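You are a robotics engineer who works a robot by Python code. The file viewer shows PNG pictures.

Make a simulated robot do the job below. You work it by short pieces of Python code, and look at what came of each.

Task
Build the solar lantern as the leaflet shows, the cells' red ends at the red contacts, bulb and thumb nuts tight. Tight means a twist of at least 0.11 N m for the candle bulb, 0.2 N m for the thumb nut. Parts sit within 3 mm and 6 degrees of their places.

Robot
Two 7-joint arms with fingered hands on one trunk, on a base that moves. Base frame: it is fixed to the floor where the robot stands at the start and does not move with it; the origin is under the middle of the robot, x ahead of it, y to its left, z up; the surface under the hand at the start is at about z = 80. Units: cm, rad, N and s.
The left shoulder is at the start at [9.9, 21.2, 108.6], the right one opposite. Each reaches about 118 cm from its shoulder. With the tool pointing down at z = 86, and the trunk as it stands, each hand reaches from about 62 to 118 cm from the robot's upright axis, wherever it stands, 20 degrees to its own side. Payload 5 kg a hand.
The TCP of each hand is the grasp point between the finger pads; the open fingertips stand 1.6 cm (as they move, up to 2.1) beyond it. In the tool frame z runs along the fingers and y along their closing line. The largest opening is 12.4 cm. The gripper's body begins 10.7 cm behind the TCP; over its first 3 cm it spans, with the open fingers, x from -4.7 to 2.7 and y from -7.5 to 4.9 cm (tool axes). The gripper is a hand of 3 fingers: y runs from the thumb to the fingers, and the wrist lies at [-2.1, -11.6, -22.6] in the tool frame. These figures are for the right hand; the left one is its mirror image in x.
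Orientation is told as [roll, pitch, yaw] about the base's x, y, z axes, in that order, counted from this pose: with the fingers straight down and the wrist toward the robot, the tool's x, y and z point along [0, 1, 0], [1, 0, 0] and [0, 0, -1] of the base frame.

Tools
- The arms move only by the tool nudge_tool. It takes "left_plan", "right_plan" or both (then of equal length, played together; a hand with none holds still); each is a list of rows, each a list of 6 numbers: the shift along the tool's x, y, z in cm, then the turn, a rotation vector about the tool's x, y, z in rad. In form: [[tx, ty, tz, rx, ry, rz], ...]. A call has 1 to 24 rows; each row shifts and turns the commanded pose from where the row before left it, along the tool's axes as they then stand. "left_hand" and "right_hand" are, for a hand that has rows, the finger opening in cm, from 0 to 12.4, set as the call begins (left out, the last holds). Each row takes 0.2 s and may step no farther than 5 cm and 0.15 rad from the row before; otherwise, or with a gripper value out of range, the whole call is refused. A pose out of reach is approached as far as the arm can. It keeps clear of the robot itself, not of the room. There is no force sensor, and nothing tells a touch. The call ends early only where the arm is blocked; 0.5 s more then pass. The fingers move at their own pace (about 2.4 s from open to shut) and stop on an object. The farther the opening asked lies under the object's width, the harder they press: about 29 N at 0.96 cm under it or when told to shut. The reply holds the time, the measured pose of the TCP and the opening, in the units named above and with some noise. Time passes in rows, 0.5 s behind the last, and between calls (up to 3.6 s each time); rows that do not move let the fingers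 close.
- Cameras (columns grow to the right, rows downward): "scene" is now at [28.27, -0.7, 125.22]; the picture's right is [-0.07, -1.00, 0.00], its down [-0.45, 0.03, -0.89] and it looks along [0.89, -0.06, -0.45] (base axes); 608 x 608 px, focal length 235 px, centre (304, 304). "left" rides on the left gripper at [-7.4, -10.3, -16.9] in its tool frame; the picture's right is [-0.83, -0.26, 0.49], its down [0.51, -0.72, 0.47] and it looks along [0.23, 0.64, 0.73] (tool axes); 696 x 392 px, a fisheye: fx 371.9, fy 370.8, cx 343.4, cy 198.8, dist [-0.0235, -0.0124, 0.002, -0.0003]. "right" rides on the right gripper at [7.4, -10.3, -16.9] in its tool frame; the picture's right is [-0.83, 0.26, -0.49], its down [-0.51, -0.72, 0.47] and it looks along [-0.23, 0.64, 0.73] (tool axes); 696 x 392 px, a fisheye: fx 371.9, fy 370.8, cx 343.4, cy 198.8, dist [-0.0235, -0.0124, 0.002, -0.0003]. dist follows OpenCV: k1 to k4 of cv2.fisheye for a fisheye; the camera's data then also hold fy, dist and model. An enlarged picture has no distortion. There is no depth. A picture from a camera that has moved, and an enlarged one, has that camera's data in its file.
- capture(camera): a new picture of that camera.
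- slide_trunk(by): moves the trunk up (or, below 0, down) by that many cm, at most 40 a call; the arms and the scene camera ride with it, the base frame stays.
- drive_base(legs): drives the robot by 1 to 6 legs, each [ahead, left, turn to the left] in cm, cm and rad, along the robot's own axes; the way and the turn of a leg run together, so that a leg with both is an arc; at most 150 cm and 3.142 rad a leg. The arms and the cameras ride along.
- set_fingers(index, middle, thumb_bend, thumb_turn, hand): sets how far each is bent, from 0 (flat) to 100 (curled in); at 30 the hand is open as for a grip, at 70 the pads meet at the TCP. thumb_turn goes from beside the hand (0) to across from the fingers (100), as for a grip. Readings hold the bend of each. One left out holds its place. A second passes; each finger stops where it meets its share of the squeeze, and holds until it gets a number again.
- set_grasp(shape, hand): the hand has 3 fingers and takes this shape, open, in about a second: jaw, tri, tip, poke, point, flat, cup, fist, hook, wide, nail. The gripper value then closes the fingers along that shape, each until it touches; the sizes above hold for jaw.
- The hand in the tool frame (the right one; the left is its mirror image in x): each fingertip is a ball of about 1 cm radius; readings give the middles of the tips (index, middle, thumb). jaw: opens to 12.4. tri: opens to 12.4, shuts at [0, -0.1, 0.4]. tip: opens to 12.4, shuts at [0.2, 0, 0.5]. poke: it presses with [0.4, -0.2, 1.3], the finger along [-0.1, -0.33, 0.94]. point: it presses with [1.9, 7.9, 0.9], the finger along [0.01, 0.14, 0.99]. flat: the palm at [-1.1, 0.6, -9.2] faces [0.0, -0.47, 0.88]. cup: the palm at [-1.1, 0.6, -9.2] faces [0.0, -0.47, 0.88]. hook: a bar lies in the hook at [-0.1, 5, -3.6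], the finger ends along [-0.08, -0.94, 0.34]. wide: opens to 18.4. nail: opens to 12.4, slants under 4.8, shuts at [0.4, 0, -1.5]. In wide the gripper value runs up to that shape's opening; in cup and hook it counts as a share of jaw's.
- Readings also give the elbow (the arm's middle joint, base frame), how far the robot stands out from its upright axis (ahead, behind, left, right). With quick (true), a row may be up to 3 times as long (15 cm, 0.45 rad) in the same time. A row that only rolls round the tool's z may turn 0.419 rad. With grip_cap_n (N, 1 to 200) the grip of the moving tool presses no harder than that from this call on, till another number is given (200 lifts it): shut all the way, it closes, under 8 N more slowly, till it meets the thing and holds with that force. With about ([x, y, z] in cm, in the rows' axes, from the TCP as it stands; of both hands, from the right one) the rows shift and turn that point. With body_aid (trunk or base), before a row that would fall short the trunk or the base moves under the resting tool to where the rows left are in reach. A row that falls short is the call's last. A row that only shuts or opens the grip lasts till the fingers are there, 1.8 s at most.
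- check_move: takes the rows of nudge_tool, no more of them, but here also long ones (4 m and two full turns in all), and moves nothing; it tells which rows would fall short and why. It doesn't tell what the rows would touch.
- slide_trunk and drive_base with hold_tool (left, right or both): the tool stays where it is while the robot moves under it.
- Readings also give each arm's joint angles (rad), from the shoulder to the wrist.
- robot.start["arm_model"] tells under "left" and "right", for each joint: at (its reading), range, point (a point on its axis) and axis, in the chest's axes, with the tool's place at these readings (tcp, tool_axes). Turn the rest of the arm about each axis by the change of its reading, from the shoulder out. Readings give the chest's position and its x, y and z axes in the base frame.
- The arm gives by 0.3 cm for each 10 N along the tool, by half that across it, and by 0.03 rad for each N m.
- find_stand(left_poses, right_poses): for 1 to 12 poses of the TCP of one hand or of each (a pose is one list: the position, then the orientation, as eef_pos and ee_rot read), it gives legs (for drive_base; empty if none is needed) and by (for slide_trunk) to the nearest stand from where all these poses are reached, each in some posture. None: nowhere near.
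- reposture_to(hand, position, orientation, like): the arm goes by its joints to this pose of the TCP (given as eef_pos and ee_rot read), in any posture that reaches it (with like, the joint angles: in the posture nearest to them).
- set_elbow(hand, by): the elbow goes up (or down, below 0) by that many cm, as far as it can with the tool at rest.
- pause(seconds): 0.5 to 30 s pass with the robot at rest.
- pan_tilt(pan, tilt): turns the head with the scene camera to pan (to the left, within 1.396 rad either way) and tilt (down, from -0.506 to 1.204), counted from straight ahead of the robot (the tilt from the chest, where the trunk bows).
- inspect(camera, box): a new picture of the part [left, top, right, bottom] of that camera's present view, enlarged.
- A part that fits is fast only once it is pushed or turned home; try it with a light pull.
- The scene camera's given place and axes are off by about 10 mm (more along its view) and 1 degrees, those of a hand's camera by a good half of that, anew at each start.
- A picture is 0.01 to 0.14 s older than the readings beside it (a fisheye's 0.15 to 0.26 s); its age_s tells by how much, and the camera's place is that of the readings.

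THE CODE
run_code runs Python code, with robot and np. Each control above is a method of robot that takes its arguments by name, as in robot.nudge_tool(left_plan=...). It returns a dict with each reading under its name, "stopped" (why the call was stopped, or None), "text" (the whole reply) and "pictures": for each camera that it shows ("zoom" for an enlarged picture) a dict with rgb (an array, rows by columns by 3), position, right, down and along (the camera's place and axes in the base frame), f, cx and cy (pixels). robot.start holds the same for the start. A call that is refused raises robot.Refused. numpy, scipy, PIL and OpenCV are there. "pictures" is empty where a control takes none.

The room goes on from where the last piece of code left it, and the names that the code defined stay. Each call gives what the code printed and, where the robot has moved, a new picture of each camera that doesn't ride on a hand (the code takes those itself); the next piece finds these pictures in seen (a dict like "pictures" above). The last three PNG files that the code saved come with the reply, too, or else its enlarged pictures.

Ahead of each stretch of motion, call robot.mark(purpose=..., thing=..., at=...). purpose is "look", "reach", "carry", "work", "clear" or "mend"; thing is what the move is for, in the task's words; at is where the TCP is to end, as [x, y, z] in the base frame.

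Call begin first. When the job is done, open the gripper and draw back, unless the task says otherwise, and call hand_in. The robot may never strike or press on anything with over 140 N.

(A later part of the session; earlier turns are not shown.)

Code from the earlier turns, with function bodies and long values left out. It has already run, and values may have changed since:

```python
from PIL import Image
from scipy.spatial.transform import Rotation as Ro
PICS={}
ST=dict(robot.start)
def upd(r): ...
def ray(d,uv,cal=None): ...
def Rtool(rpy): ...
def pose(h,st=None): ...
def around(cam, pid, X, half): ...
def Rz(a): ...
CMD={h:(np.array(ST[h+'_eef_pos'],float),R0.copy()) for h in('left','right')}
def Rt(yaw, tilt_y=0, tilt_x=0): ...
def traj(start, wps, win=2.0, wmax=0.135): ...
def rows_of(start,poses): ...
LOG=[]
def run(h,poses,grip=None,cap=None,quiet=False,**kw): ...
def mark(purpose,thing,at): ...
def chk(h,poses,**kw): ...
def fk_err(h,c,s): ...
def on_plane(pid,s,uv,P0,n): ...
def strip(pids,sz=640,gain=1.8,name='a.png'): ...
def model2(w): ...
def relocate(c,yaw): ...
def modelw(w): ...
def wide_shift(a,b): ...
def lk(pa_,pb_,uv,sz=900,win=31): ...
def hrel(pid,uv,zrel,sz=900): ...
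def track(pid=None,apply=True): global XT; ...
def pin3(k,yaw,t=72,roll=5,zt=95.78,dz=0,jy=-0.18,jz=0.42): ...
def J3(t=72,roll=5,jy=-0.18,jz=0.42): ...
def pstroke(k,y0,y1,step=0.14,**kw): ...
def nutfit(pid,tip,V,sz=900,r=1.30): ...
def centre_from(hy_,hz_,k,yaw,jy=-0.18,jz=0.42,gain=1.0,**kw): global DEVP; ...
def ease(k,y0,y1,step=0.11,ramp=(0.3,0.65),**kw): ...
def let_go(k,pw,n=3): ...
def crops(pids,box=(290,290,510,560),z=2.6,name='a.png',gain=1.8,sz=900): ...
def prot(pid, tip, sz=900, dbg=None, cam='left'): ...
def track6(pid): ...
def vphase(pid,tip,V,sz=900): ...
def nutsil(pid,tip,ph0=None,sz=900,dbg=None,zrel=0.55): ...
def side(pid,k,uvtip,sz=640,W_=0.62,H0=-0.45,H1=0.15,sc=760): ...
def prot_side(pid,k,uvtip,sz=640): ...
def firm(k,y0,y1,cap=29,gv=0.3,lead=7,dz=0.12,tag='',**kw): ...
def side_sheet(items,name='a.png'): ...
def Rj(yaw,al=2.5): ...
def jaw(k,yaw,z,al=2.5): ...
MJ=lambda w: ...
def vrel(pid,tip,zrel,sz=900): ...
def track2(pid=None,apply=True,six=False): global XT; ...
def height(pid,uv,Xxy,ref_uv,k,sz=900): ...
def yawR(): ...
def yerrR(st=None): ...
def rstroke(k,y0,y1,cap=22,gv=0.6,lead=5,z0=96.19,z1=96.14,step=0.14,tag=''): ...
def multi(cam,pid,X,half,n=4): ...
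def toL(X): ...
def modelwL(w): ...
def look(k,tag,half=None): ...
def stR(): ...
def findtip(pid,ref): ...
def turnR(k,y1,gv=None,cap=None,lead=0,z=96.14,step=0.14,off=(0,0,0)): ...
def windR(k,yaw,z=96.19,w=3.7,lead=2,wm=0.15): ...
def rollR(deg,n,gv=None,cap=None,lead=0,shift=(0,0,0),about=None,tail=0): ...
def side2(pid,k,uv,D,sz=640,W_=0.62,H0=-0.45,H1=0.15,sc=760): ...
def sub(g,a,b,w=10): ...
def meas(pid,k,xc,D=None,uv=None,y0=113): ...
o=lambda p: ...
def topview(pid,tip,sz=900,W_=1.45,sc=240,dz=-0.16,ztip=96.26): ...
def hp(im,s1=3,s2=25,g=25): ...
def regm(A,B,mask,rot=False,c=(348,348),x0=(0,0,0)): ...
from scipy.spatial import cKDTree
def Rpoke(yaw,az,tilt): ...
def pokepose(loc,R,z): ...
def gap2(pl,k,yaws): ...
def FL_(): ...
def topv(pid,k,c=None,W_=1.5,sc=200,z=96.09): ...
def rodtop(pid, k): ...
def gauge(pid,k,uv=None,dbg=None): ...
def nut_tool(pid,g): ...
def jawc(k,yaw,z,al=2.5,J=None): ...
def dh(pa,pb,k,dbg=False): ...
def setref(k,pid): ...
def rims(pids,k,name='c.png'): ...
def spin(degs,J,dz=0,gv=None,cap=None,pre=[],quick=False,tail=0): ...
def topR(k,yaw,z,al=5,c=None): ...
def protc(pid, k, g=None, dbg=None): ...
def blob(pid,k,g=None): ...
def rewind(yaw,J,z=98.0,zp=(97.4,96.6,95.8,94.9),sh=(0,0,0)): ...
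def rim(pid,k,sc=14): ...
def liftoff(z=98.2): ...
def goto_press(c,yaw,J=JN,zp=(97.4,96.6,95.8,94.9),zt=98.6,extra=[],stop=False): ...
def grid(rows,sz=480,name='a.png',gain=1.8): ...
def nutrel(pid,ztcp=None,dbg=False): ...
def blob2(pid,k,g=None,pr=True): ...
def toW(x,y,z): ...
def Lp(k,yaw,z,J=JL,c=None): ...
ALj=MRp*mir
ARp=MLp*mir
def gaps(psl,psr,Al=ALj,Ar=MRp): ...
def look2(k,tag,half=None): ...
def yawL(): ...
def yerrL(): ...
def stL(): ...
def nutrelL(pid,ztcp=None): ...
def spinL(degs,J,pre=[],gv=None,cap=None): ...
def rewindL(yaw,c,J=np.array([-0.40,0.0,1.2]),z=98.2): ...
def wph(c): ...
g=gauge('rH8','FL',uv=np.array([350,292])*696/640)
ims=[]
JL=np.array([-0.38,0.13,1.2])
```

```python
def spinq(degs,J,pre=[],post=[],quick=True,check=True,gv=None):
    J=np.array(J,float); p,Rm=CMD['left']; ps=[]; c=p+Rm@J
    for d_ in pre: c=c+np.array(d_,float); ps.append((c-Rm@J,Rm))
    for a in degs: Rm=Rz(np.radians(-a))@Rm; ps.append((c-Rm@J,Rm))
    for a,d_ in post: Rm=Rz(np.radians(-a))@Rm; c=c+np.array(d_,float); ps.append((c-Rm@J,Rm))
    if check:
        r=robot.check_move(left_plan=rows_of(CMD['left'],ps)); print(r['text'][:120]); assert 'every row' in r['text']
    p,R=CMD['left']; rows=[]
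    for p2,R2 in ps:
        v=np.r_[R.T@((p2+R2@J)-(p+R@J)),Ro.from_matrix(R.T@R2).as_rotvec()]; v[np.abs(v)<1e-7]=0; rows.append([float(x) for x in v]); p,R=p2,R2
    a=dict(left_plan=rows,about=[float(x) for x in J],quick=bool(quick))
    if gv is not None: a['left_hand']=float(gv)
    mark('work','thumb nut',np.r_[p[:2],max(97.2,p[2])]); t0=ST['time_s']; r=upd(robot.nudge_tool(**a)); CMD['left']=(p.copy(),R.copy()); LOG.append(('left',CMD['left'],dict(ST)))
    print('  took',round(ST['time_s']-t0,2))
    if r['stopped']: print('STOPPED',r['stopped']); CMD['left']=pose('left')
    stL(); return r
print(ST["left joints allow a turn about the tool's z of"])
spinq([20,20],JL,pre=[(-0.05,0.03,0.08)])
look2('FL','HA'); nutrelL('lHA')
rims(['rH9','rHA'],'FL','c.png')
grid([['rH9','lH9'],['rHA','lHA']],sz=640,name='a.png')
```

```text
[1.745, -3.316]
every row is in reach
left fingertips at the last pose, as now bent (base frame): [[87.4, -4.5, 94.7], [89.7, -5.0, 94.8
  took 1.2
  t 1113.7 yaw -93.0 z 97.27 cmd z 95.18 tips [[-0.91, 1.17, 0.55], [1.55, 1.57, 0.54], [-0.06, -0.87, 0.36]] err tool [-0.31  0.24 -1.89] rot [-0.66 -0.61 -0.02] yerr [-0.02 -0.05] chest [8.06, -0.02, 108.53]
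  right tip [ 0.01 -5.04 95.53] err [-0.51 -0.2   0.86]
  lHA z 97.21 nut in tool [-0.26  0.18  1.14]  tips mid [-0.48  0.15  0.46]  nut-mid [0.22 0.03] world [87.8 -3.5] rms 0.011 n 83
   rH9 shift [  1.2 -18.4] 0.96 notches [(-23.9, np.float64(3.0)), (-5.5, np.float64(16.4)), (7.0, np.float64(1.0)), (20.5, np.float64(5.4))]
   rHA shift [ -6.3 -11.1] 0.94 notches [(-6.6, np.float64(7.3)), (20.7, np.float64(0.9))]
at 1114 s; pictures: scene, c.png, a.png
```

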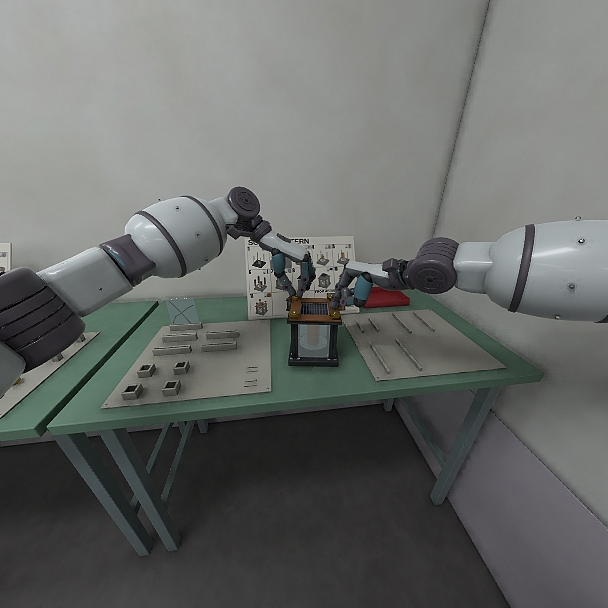

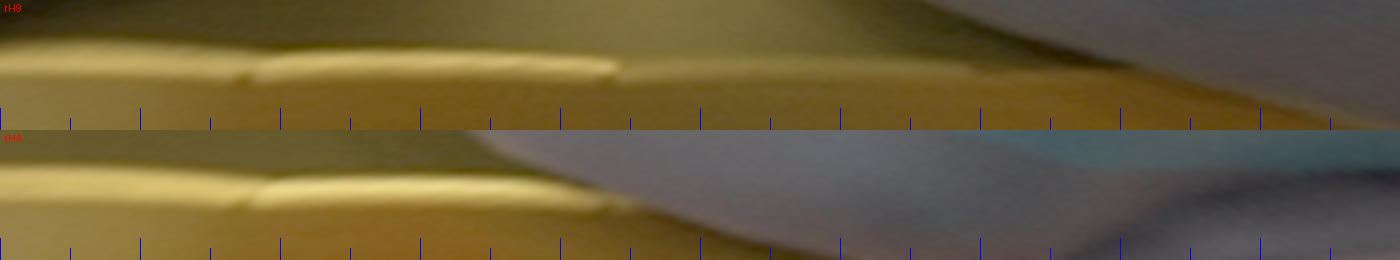

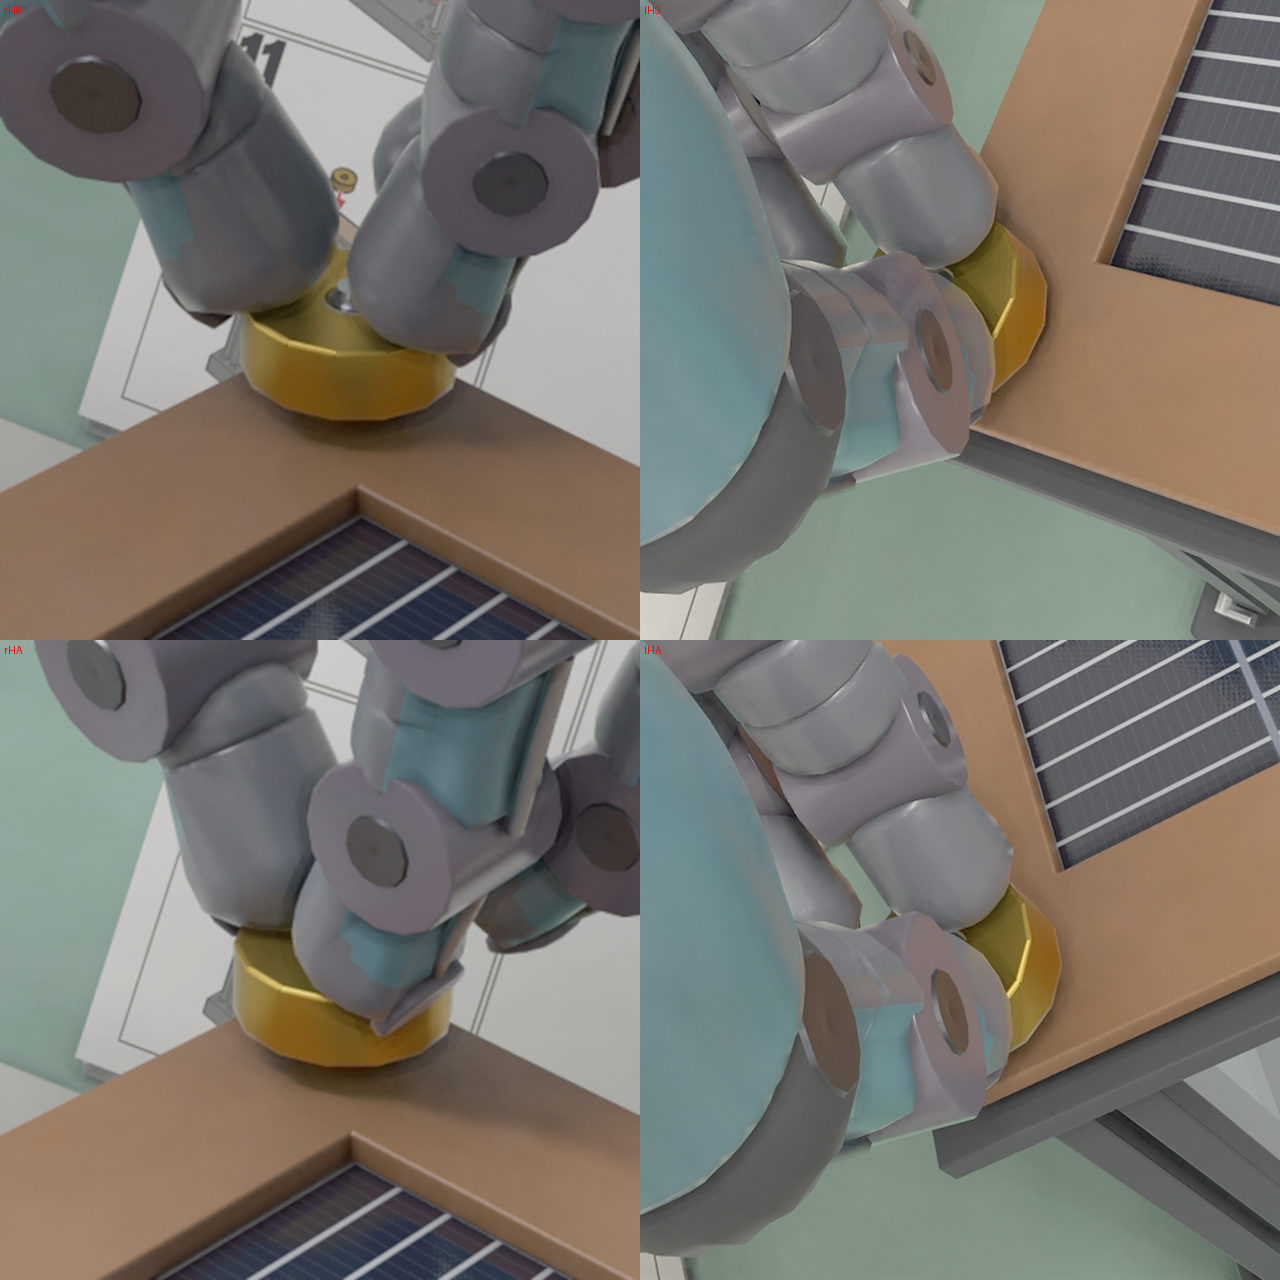

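```python
p0,R_0=CMD['left']; Rn=Rt(-4); c=np.array([87.75,-3.5]); pe=np.r_[c-(Rn@np.array([-0.3,0,0]))[:2],99.6]
ps=[(np.r_[p0[:2]+np.array([-0.1,0]),96.8],R_0),(np.r_[p0[:2]+np.array([-0.2,0]),98.1],R_0)]
ps+=traj(ps[-1],[(pe,Rn,1.0,0.146)],win=1.2)
mark('mend','thumb nut',pe); run('left',ps,quiet=True); stL()
look2('FL','I0'); blob2('rI0','FL'); rims(['rH5','rHA','rI0'],'FL','c.png')
upd(robot.set_grasp(shape='nail',hand='left')); print(ST['left_fingertips'],ST['left_bend'],ST['left_width'])
ps=traj(CMD['left'],[(pe+np.array([0,0,-1.0]),Rn,0.14)],win=1.5); print(len(ps))
mark('reach','thumb nut',ps[-1][0]); run('left',ps,grip=3.2,cap=29,quiet=True); stL(); print(ST['left_bend'],ST['left_width'])
look2('FL','I1',60); around('scene','sI1',np.array([87.7,-3.5,98]),35); strip(['rI1','lI1','sI1'],640,name='a.png')
```

```text
t 1117.0 yaw -4.0 z 99.6 cmd z 99.6 tips [[-0.82, 1.06, 0.56], [1.55, 1.57, 0.54], [-0.06, -0.87, 0.36]] err tool [-0.17 -0.18  0.07] rot [ 0.07  0.14 -0.23] yerr [-0.23 -0.18] chest [8.41, -0.07, 108.13]
  right tip [ 0.34 -5.12 95.43] err [-0.18 -0.3   0.76]
  rI0 ph 8.2 cot 1.744 near r 0.362  blob 0.1814
   rH5 shift [ 9.9 -7.8] 0.99 notches [(-27.0, np.float64(3.3)), (-18.5, np.float64(3.1)), (9.0, np.float64(0.6)), (19.6, np.float64(0.6))]
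   rHA shift [ -6.3 -11.1] 0.94 notches [(-6.6, np.float64(7.3)), (20.7, np.float64(0.9))]
   rI0 shift [ 3.1 -6.8] 0.98 notches [(-19.8, np.float64(3.5)), (-6.3, np.float64(5.7)), (22.1, np.float64(0.9))]
[[-0.11, 6.47, 0.45], [1.31, -0.51, -5.34], [-0.01, -7.11, 0.21]] [32.0, 91.0, 34.0, 98.0] 11.15
9
  t 1121.8 yaw -4.0 z 98.64 cmd z 98.6 tips [[-0.39, 2.53, -1.54], [1.26, -0.51, -5.66], [-0.24, -2.74, -1.7]] err tool [-0.01 -0.09 -0.01] rot [ 0.11 -0.03 -0.15] yerr [-0.15 -0.18] chest [8.41, -0.07, 108.13]
  right tip [ 0.34 -5.12 95.43] err [-0.18 -0.3   0.76]
[71.0, 93.0, 50.0, 100.0] 3.17
at 1122 s; pictures: scene, c.png, a.png
```

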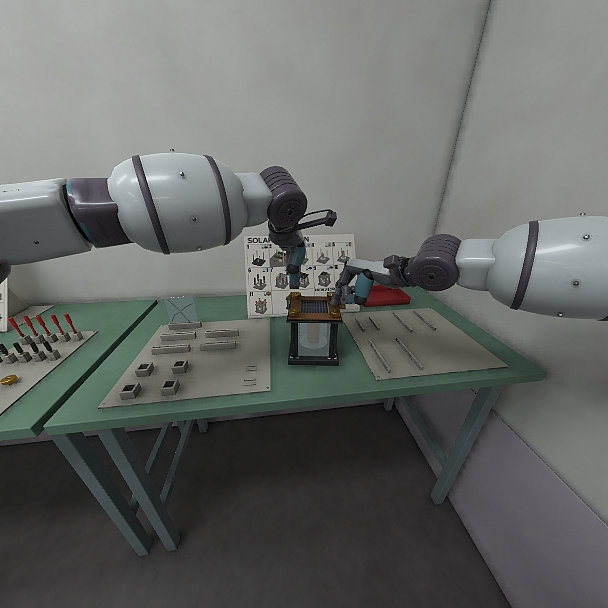

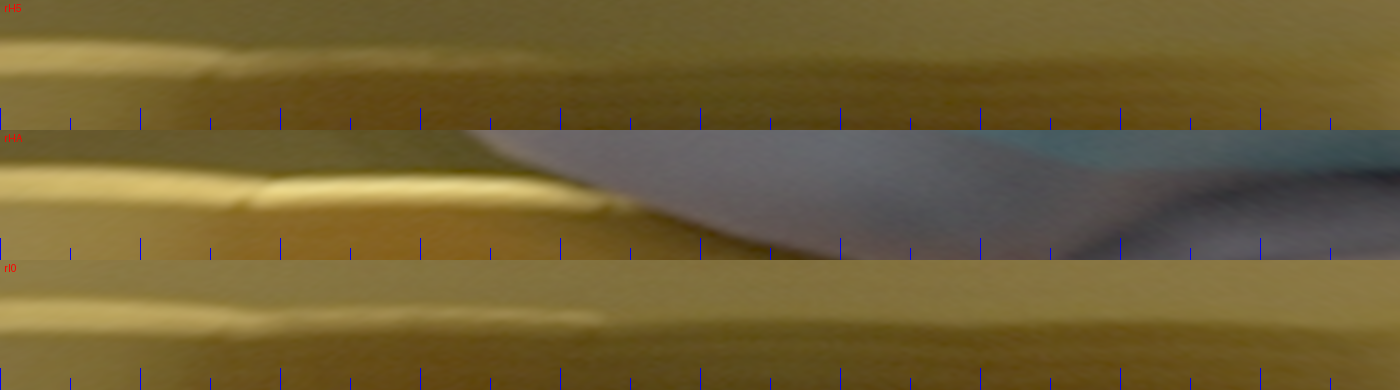

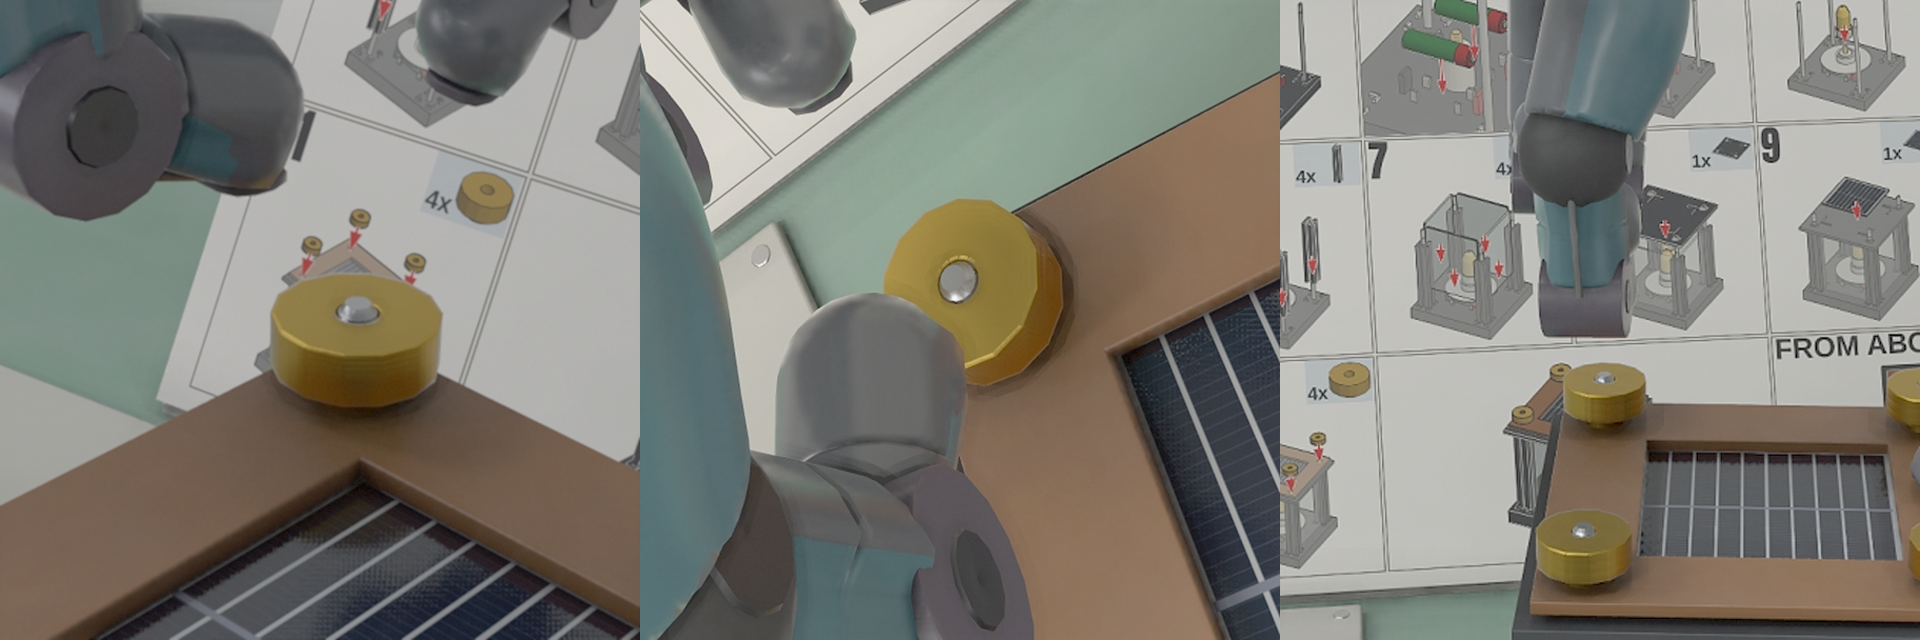

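```python
T,cw=nutrelL('lI1')
u=rodtop('lI1','FL'); X,R=vrel('lI1',u,96.2-98.62,696); print('rod in tool',(R.T@X).round(2))
p0,R=CMD['left']; tgt=np.array([-0.33,-0.1]); sh=R@np.r_[T[:2]-tgt,0]; print(sh)
ps=traj(CMD['left'],[(np.r_[p0[:2]+sh[:2],95.45],R,0.9)],win=1.5)
mark('reach','thumb nut',ps[-1][0]); run('left',ps,quiet=True); stL()
look2('FL','I2',44); nutrelL('lI2'); around('scene','sI2',np.array([87.7,-3.5,96.5]),25); strip(['rI2','lI2','sI2'],640,name='a.png')
```

```text
lI1 z 98.69 nut in tool [-0.23  0.23  2.6 ]  tips mid [-0.32 -0.11 -1.62]  nut-mid [0.09 0.33] world [87.85 -3.64] rms 0.012 n 96
rod in tool [-0.31  0.1   2.42]
[0.333 0.078 0.   ]
  t 1123.5 yaw -4.0 z 95.49 cmd z 95.45 tips [[-0.39, 2.53, -1.54], [1.26, -0.51, -5.66], [-0.24, -2.74, -1.7]] err tool [-0.14 -0.21 -0.04] rot [ 0.1   0.   -0.23] yerr [-0.23 -0.18] chest [8.4, -0.07, 108.13]
  right tip [ 0.33 -5.12 95.43] err [-0.19 -0.3   0.76]
  lI2 z 95.52 nut in tool [-0.4  -0.04 -0.57]  tips mid [-0.32 -0.11 -1.62]  nut-mid [-0.09  0.06] world [87.85 -3.63] rms 0.010 n 91
at 1123 s; pictures: scene, a.png
```

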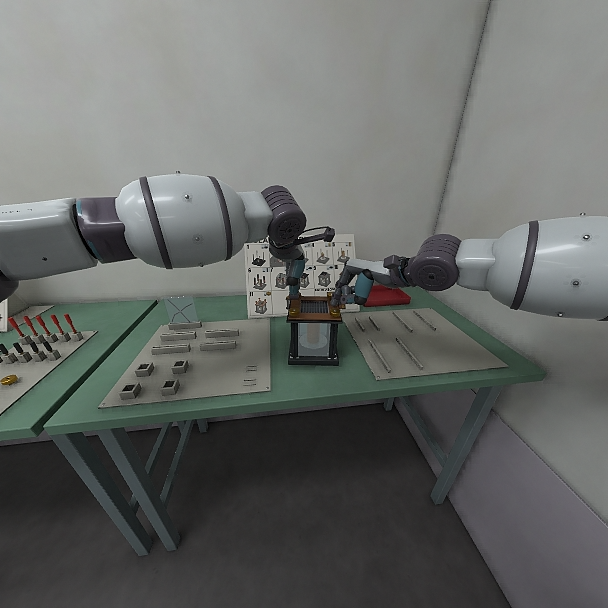

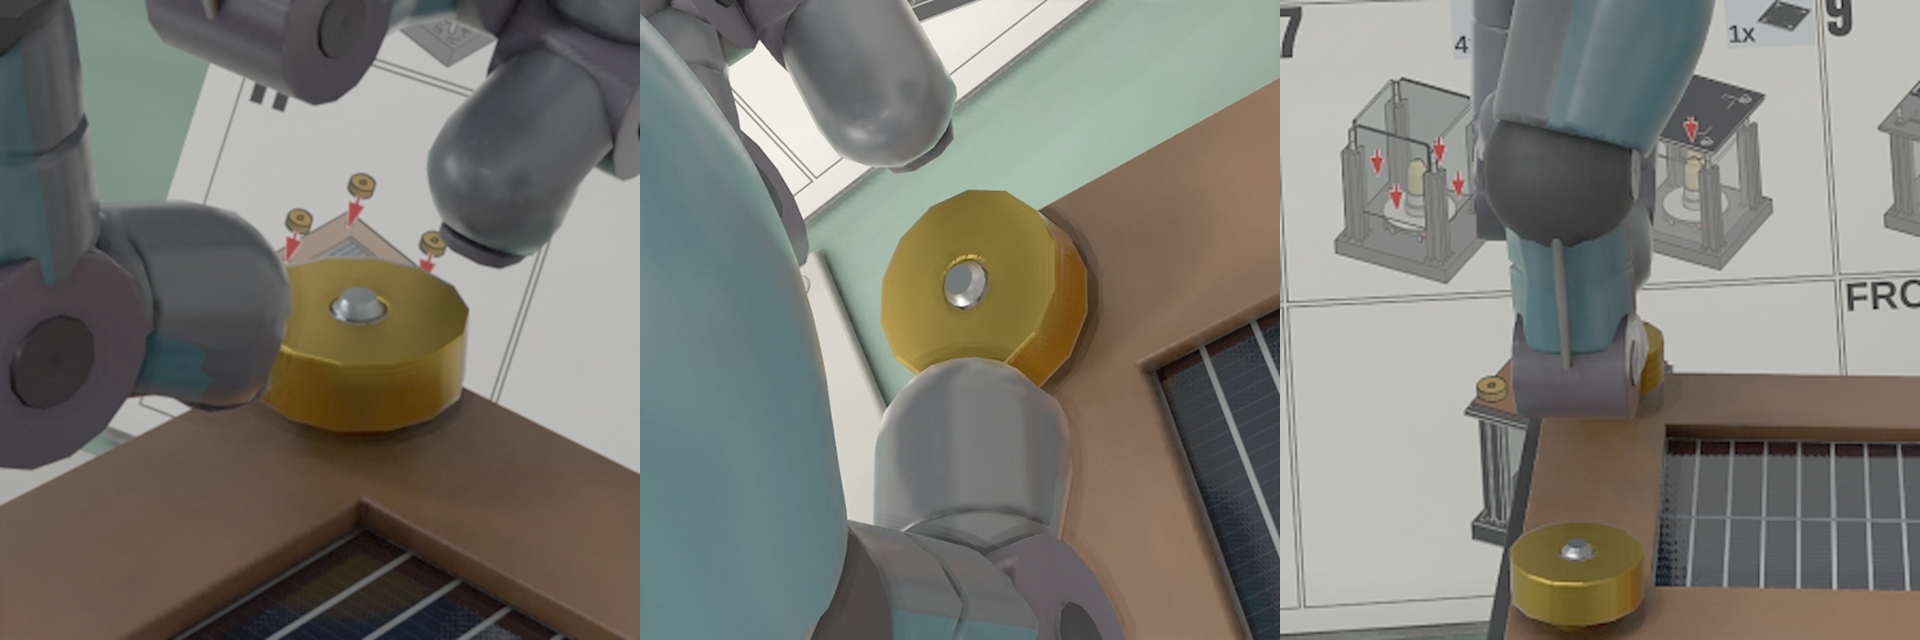

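```python
def tri2(a,ua,b,ub):
    o1,v1=ray(a,np.array(ua)*696/640); o2,v2=ray(b,np.array(ub)*696/640)
    t=np.linalg.lstsq(np.c_[v1,-v2],o2-o1,rcond=None)[0]; P1=o1+v1*t[0]; P2=o2+v2*t[1]; return (P1+P2)/2,np.linalg.norm(P1-P2)
rod,e=tri2('rI2',(356,297),'lI2',(963-640,277)); print('rod top',rod,e)
for ua,ub in (((442,233),(255,171)),((497,265),(308,145)),((462,250),(283,165))):
    P,e=tri2('rI2',ua,'lI2',ub); print((P-rod+np.array([0,0,96.27])).round(2),e.round(2))
for y in (-0.2,0.1,0.4):
    P=on_plane('rI2',640/696,(258,402),rod+np.array([0,-y,0]),np.array([0,1.,0])); print('thumb',(P-rod+np.array([0,0,96.27])).round(2))
ims=[np.array(Image.fromarray((255*(PICS['rI2']['rgb']/255.)**(1/2.4)).astype(np.uint8)).crop((100,100,640,520)).resize((1080,840),Image.BICUBIC)),np.array(Image.fromarray((255*(PICS['lI2']['rgb']/255.)**(1/1.8)).astype(np.uint8)).crop((140,40,560,460)).resize((840,840),Image.BICUBIC))]
Image.fromarray(np.hstack(ims)).save('a.png')
```

```text
rod top [87.837 -3.661 96.203] 0.0538569748012062
[ 2.15  0.36 96.13] 0.05
[ 2.16 -0.45 95.97] 0.1
[ 2.   -0.04 96.09] 0.06
thumb [-1.55  0.2  95.47]
thumb [-1.93 -0.1  95.77]
thumb [-2.31 -0.4  96.08]
at 1123 s; pictures: a.png
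```

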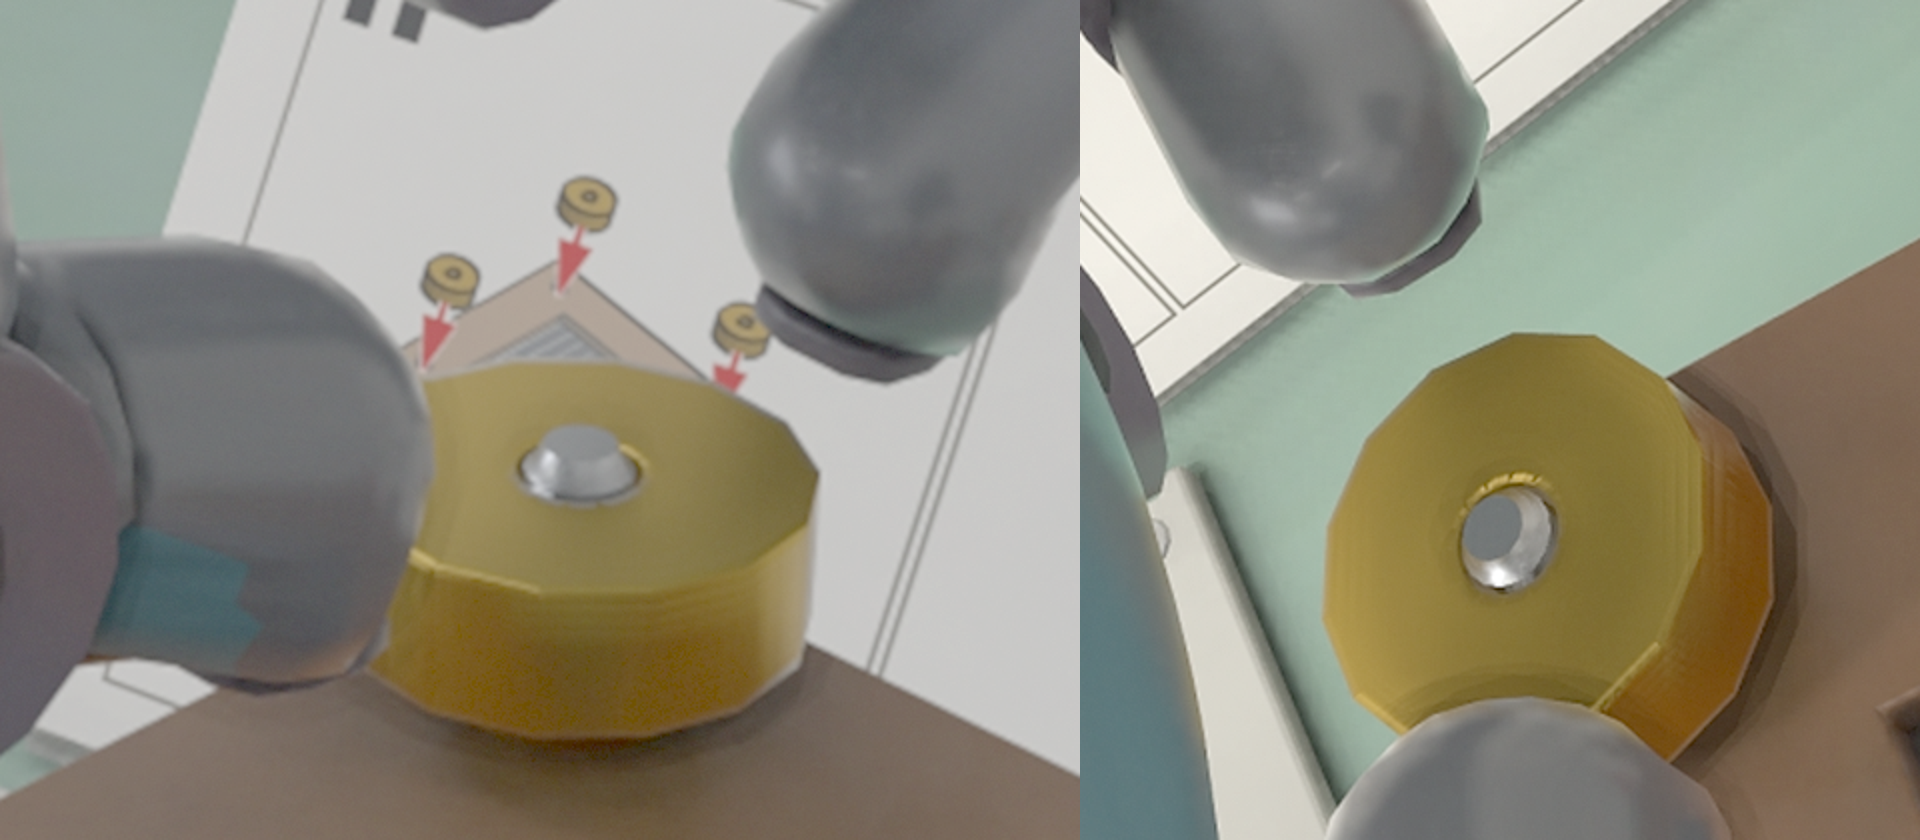

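```python
p0,R=CMD['left']; s=np.array([0.04,-0.05,0])
ps=[(np.r_[p0[:2],95.05]+s,R)]
mark('reach','thumb nut',ps[-1][0]); run('left',ps,quiet=True)
p1=CMD['left'][0]; ps=[(p1+np.array([0,0,-0.02]),R),(p1+np.array([0.03,0,-0.3]),R),(p1+np.array([0.08,0,-0.7]),R),(p1+np.array([0.1,0,-0.85]),R)]
mark('work','thumb nut',p1); run('left',ps,grip=0,cap=29,quiet=True); stL(); print(ST['left_bend'],ST['left_width'])
look2('FL','I3',44); nutrelL('lI3'); around('scene','sI3',np.array([87.7,-3.5,96.5]),25); strip(['rI3','lI3','sI3'],640,name='a.png',gain=2.2)
```

```text
t 1126.2 yaw -4.0 z 95.03 cmd z 94.2 tips [[-0.66, 0.43, -1.8], [1.17, -0.2, -6.35], [-0.09, -1.23, -2.05]] err tool [ 0.08 -0.12 -1.03] rot [-0.41 -0.54 -0.09] yerr [-0.09 -0.18] chest [8.34, 0.12, 108.15]
  right tip [ 0.34 -4.88 95.6 ] err [-0.37 -0.18  0.9 ]
[77.0, 96.0, 50.0, 100.0] 0.59
  lI3 z 95.18 nut in tool [-0.27 -0.05 -0.91]  tips mid [-0.38 -0.4  -1.92]  nut-mid [0.11 0.35] world [87.99 -3.65] rms 0.010 n 100
at 1126 s; pictures: scene, a.png
```

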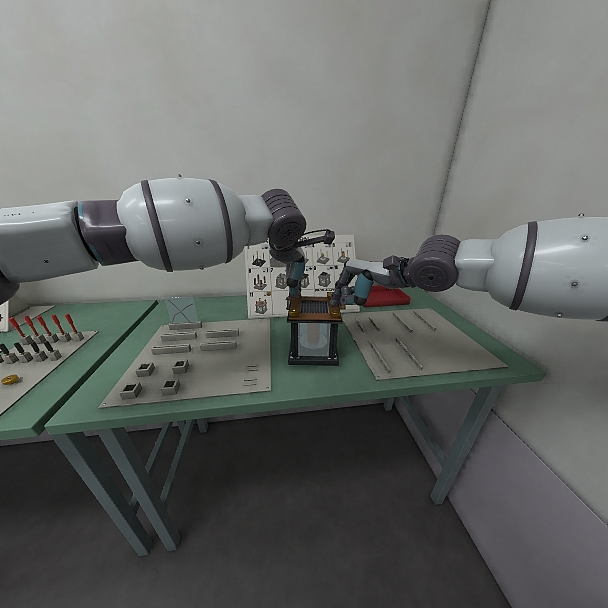

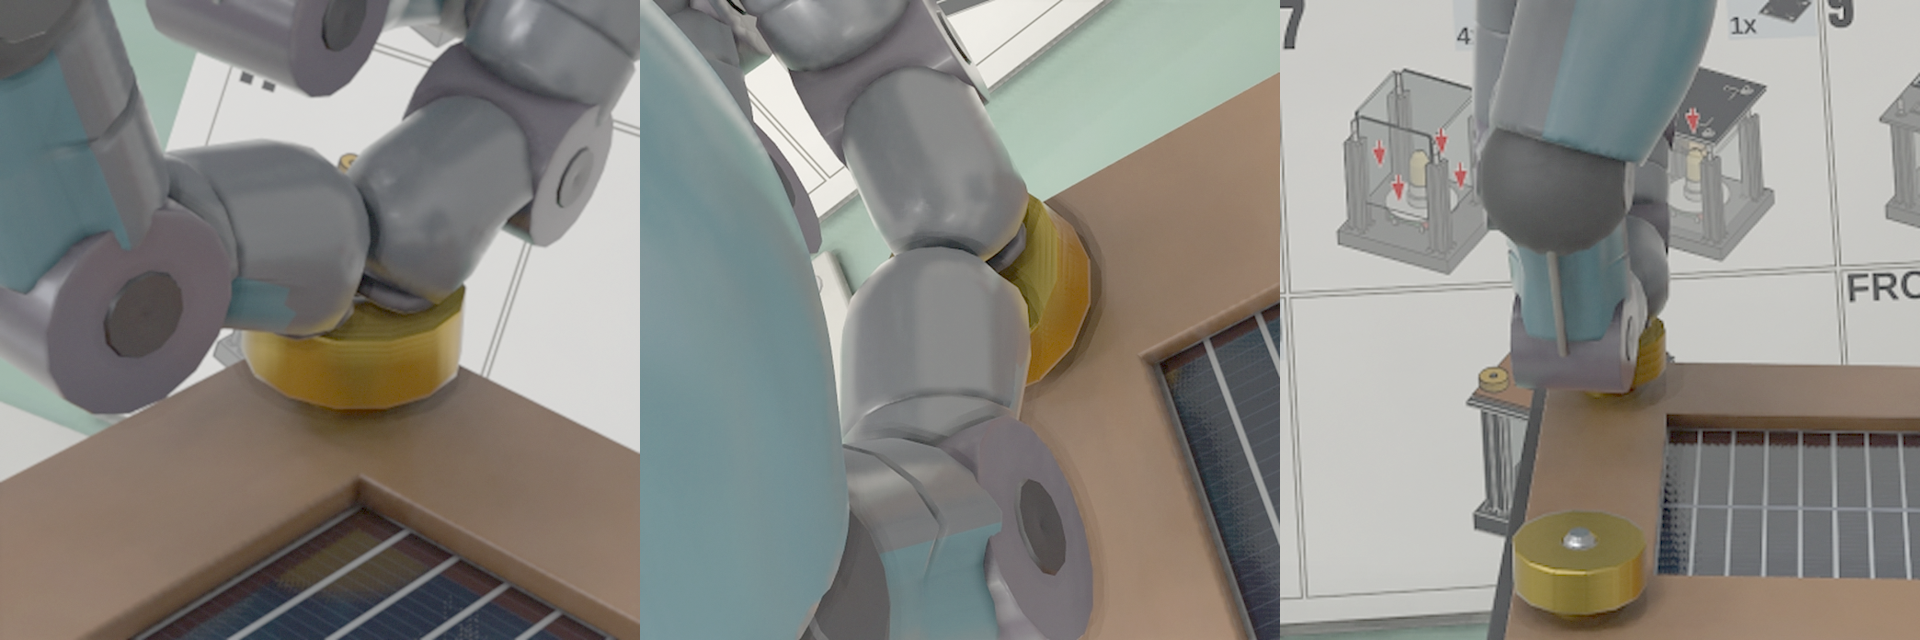

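```python
def dump(h,t0,t1):
    for hh,c,st in LOG:
        if hh==h and t0<st['time_s']<t1:
            e=fk_err(h,c,st); Rm=Rtool(st[h+'_ee_rot']); y2=np.degrees(Ro.from_matrix(Rm@c[1].T).as_rotvec())[2]; t=st[h+'_fingertips']
            print(st['time_s'],st[h+'_shape'],'yaw %.0f'%wph(c),c[0].round(1),'e',(c[1].T@e[0]).round(1),'yerr %.2f %.2f'%(e[1][2],y2),'w',st[h+'_width'],*[np.round(x,1) for x in t])
dump('right',970,1016); print(); dump('left',770,897)
```

```text
973.7 jaw yaw 80 [ 86.1 -10.9  98. ] e [-0.2 -0.1  0. ] yerr -0.31 -0.25 w 3.89 [0.8 2.8 0.5] [-1.5  2.9  0.5] [-0.1 -3.   0.3]
975.1 jaw yaw 80 [ 86.  -11.   96.4] e [-0.1 -0.  -0.1] yerr -0.39 -0.36 w 3.71 [0.8 2.8 0.5] [-1.5  2.7  0.5] [-0.1 -3.   0.3]
979.2 jaw yaw -15 [ 86.3 -10.6  96.1] e [-0.1  0.5 -0.1] yerr -0.06 0.05 w 1.02 [0.8 0.9 0.2] [-1.6  1.6  0.6] [ 0.3 -0.6  0.1]
981.9 jaw yaw 30 [ 86.  -11.9  96.3] e [-0.   0.1  0. ] yerr -0.06 -0.10 w 4.49 [0.8 3.1 0.5] [-1.6  3.2  0.4] [ 0.1 -3.2  0.3]
990.2 jaw yaw 44 [ 85.7 -12.4  96.1] e [ 0.1 -0.  -0.1] yerr 0.09 0.00 w 1.23 [1.  1.2 0.4] [-1.6  1.2  0.4] [-0.  -1.4  0.2]
992.6 jaw yaw 32 [ 85.8 -12.5  96.1] e [ 0.2  0.1 -0.2] yerr -0.01 -0.08 w 1.18 [0.9 1.2 0.4] [-1.5  1.3  0.5] [-0.1 -1.5  0.1]
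995.0 jaw yaw 62 [ 86.  -12.6  96.2] e [-0.1 -0.   0.1] yerr -0.31 -0.34 w 3.57 [0.9 2.8 0.5] [-1.5  2.8  0.6] [ 0.  -2.9  0.4]
997.0 jaw yaw 38 [ 86.  -12.8  96.1] e [-0.2 -0.  -0.2] yerr -0.01 0.07 w 0.62 [0.9 1.2 0.4] [-1.5  1.   0.5] [-0.8 -1.6  0.4]
999.1 jaw yaw 70 [ 85.7 -13.   96.2] e [-0.1 -0.1 -0. ] yerr -0.20 0.01 w 3.54 [0.8 2.7 0.5] [-1.6  2.8  0.5] [-0.  -3.   0.3]
1008.6 jaw yaw 70 [ 85.3 -13.3  96.1] e [-0.1  0.  -0.1] yerr -0.24 -0.28 w 3.55 [0.8 2.7 0.5] [-1.6  2.8  0.5] [-0.  -3.   0.3]
1011.3 jaw yaw 24 [ 85.6 -13.   96.1] e [-0.1  0.2 -1.3] yerr -0.14 -0.19 w 0.76 [0.8 0.7 0.4] [-1.6  1.2  0.4] [-0.1 -1.2  0.2]
1012.2 jaw yaw 9 [ 85.7 -13.   96.1] e [-0.1  0.2 -1.3] yerr -0.12 -0.20 w 0.72 [0.8 0.7 0.4] [-1.6  1.2  0.5] [-0.  -1.2  0.2]
1014.7 jaw yaw 70 [ 85.3 -13.4  96.1] e [ 0.1  0.  -0. ] yerr 0.34 0.31 w 3.68 [0.9 2.8 0.5] [-1.5  2.8  0.5] [ 0.  -2.9  0.4]
1015.8 jaw yaw 70 [ 85.4 -13.5  96. ] e [-0.   0.1 -1.2] yerr -0.21 -0.16 w 1.34 [0.9 1.2 0.4] [-1.6  1.5  0.4] [ 0.2 -0.8  0.1]

772.3 jaw yaw 88 [ 87.3 -13.9  96.5] e [0.2 0.3 0.1] yerr 0.50 0.52 w 3.6 [-0.9  2.8  0.5] [1.5 2.6 0.5] [ 0.1 -2.9  0.4]
777.4 jaw yaw -124 [ 86.9 -13.5  96.5] e [-0.4 -0.2  0.3] yerr 0.45 0.41 w 1.86 [-0.9  1.7  0.5] [1.4 1.9 0.4] [-0.1 -1.8  0.3]
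782.5 jaw yaw 88 [ 87.3 -13.9  96.5] e [0.2 0.3 0.2] yerr 0.41 0.35 w 3.74 [-0.9  2.8  0.4] [1.5 2.6 0.4] [ 0.  -3.   0.3]
787.8 jaw yaw -124 [ 86.9 -13.5  96.5] e [-0.3 -0.2  0.2] yerr 0.37 0.18 w 1.72 [-0.9  1.6  0.5] [1.4 1.6 0.4] [-0.4 -2.   0.3]
793.0 jaw yaw 88 [ 87.3 -13.9  96.5] e [0.2 0.2 0.1] yerr 0.12 0.12 w 3.64 [-0.7  2.7  0.6] [1.6 2.8 0.5] [ 0.1 -3.   0.2]
798.3 jaw yaw -124 [ 86.9 -13.5  96.4] e [-0.3 -0.3  0.3] yerr 0.35 0.41 w 1.78 [-0.8  1.5  0.4] [1.5 1.6 0.4] [-0.2 -1.6  0.2]
803.4 jaw yaw 88 [ 87.3 -13.9  96.4] e [0.1 0.2 0. ] yerr 0.20 0.24 w 3.58 [-0.8  2.7  0.5] [1.4 2.7 0.5] [-0.  -2.9  0.4]
808.5 jaw yaw -124 [ 86.9 -13.5  96.4] e [-0.5 -0.1  0. ] yerr 0.04 0.01 w 1.46 [-0.9  1.6  0.6] [1.6 1.8 0.5] [-0.2 -1.7  0.4]
813.6 jaw yaw 88 [ 87.3 -13.9  96.4] e [0.1 0.2 0.1] yerr -0.17 -0.11 w 3.59 [-0.9  2.8  0.5] [1.5 2.7 0.5] [-0.  -2.9  0.4]
819.0 jaw yaw -124 [ 86.9 -13.5  96.4] e [-0.3 -0.2 -0. ] yerr 0.34 0.30 w 0.96 [-0.9  1.5  0.5] [1.6 1.4 0.6] [-0.2 -1.6  0.4]
820.8 jaw yaw -124 [ 86.9 -13.5  96.4] e [-0.3 -0.   0. ] yerr 0.17 0.18 w 3.61 [-0.8  2.7  0.5] [1.6 2.7 0.4] [ 0.  -3.   0.4]
825.9 jaw yaw 90 [85.9 -3.8 96.6] e [0.2 0.2 0.2] yerr 0.00 -0.10 w 3.83 [-0.8  2.8  0.5] [1.6 2.7 0.4] [ 0.  -3.   0.4]
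832.2 jaw yaw -152 [85.6 -3.4 96.6] e [-0.3  0.1  0.2] yerr -0.08 -0.01 w 1.66 [-0.9  1.7  0.5] [1.6 1.6 0.5] [-0.1 -2.   0.4]
837.5 jaw yaw 98 [85.9 -3.8 96.6] e [0.2 0.1 0. ] yerr -0.01 -0.08 w 3.56 [-0.9  2.7  0.5] [1.6 2.9 0.5] [ 0.1 -2.9  0.4]
843.2 jaw yaw -152 [85.6 -3.4 96.6] e [-0.4 -0.1  0.1] yerr 0.22 0.34 w 1.89 [-0.9  1.8  0.5] [1.6 1.8 0.4] [ 0.  -1.8  0.4]
848.6 jaw yaw 98 [85.9 -3.8 96.5] e [0.  0.1 0.1] yerr 0.28 0.26 w 3.79 [-0.8  2.8  0.5] [1.6 2.8 0.4] [ 0.  -2.8  0.3]
854.3 jaw yaw -152 [85.6 -3.4 96.5] e [-0.5 -0.4 -0. ] yerr 0.57 0.51 w 1.71 [-0.9  1.7  0.6] [1.6 1.7 0.5] [-0.  -1.8  0.3]
859.8 jaw yaw 98 [85.9 -3.8 96.5] e [0.  0.2 0. ] yerr 0.56 0.61 w 3.78 [-0.9  2.7  0.5] [1.5 2.8 0.5] [ 0.  -2.9  0.3]
865.7 jaw yaw -152 [85.6 -3.4 96.5] e [-0.4 -0.1  0. ] yerr 0.32 0.34 w 1.34 [-0.9  1.4  0.5] [1.4 1.6 0.5] [-0.2 -1.8  0.3]
870.9 jaw yaw 98 [85.9 -3.8 96.4] e [0.1 0.1 0.1] yerr 0.63 0.49 w 3.65 [-0.9  2.7  0.5] [1.6 2.8 0.4] [ 0.  -2.9  0.3]
876.6 jaw yaw -152 [85.6 -3.4 96.4] e [-0.4 -0.   0.1] yerr 0.47 0.51 w 1.06 [-0.8  1.2  0.5] [1.6 1.5 0.5] [-0.1 -1.8  0.4]
882.1 jaw yaw 98 [85.9 -3.8 96.4] e [0.  0.2 0.2] yerr 0.89 0.89 w 3.78 [-0.9  2.7  0.5] [1.7 2.8 0.6] [ 0.  -2.9  0.3]
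887.9 jaw yaw -152 [85.6 -3.4 96.4] e [-0.4 -0.2  0. ] yerr 0.92 0.80 w 1.24 [-0.9  1.4  0.4] [1.6 1.4 0.6] [-0.1 -1.8  0.4]
894.4 jaw yaw 9 [ 85.5  -3.3 100.6] e [ 0.2 -0.2 -0.1] yerr 0.74 0.75 w 3.94 [-0.8  2.8  0.6] [1.6 2.8 0.5] [-0.1 -3.   0.3]
896.3 jaw yaw 55 [ 85.5  -3.2 100.6] e [ 0.4  0.1 -0.2] yerr 0.90 0.98 w 3.94 [-0.8  2.8  0.6] [1.6 2.8 0.5] [-0.1 -3.   0.3]
at 1126 s; pictures: none, as the robot has not moved
```

```python
p0,R_0=CMD['left']; ps=[(np.r_[p0[:2],95.2],R_0),(np.r_[p0[:2],96.6],R_0),(np.r_[p0[:2],98.2],R_0),(np.r_[p0[:2],99.4],R_0)]
mark('mend','thumb nut',ps[-1][0]); run('left',ps,grip=3.2,cap=13,quiet=True)
upd(robot.set_grasp(shape='jaw',hand='left'))
pe,Re=Lp('FL',4,98.2,c=(87.95,-3.5))
ps=traj(CMD['left'],[(pe,Re,0.13,0.02)],win=1.5); print(len(ps))
mark('reach','thumb nut',pe); run('left',ps[:12] if len(ps)<=12 else ps[1::2][:-1]+[ps[-1]],grip=1.0,cap=13,quiet=True); stL()
look2('FL','J0'); nutrelL('lJ0'); blob2('rJ0','FL'); rims(['rI0','rJ0'],'FL','c.png'); strip(['rJ0','lJ0'],800,name='a.png')
pr_,Rr_=pose('right'); T=cKDTree(pr_+ARp@Rr_.T)
for k in('FL','NL'):
    print(k,[(y,round(float(T.query(Lp(k,y,97.2)[0]+ALj@Lp(k,y,97.2)[1].T)[0].min()),1)) for y in (5,0,-60,-80,-100,-120,-140)])
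chk('left',[Lp('FL',y,97.0) for y in (4,-20,-40,-60,-80,-100,-110,-120,-130)])
```

```text
12
  t 1131.3 yaw 4.0 z 98.17 cmd z 98.2 tips [[-0.88, 1.33, 0.45], [1.51, 1.37, 0.49], [-0.01, -1.46, 0.24]] err tool [-0.2 -0.2  0. ] rot [ 0.1   0.08 -0.24] yerr [-0.24 -0.22] chest [8.4, -0.04, 108.03]
  right tip [ 0.27 -5.25 95.57] err [-0.25 -0.35  0.86]
  lJ0 z 98.22 nut in tool [-0.28 -0.03  2.13]  tips mid [-0.44 -0.06  0.34]  nut-mid [0.16 0.03] world [87.86 -3.63] rms 0.011 n 75
  rJ0 ph 7.8 cot 1.745 near r 0.362  blob 0.1756
   rI0 shift [ 3.1 -6.8] 0.98 notches [(-19.8, np.float64(3.5)), (-6.3, np.float64(5.7)), (22.1, np.float64(0.9))]
   rJ0 shift [ 2.9 -7.7] 0.99 notches [(-16.9, np.float64(5.0)), (-6.1, np.float64(3.9)), (9.9, np.float64(0.7)), (24.6, np.float64(0.8))]
FL [(5, 6.6), (0, 6.9), (-60, 5.9), (-80, 5.1), (-100, 5.2), (-120, 5.1), (-140, 4.5)]
NL [(5, 3.3), (0, 4.4), (-60, 6.9), (-80, 6.5), (-100, 6.1), (-120, 6.2), (-140, 6.8)]
every row is in reach
left fingertips at the last pose, as now bent (base frame): [[86.3, -4.3, 96.7], [88.1, -5.9, 96.7], [88.8, -2.7, 96.6]]
at 1131 s; pictures: scene, c.png, a.png
```

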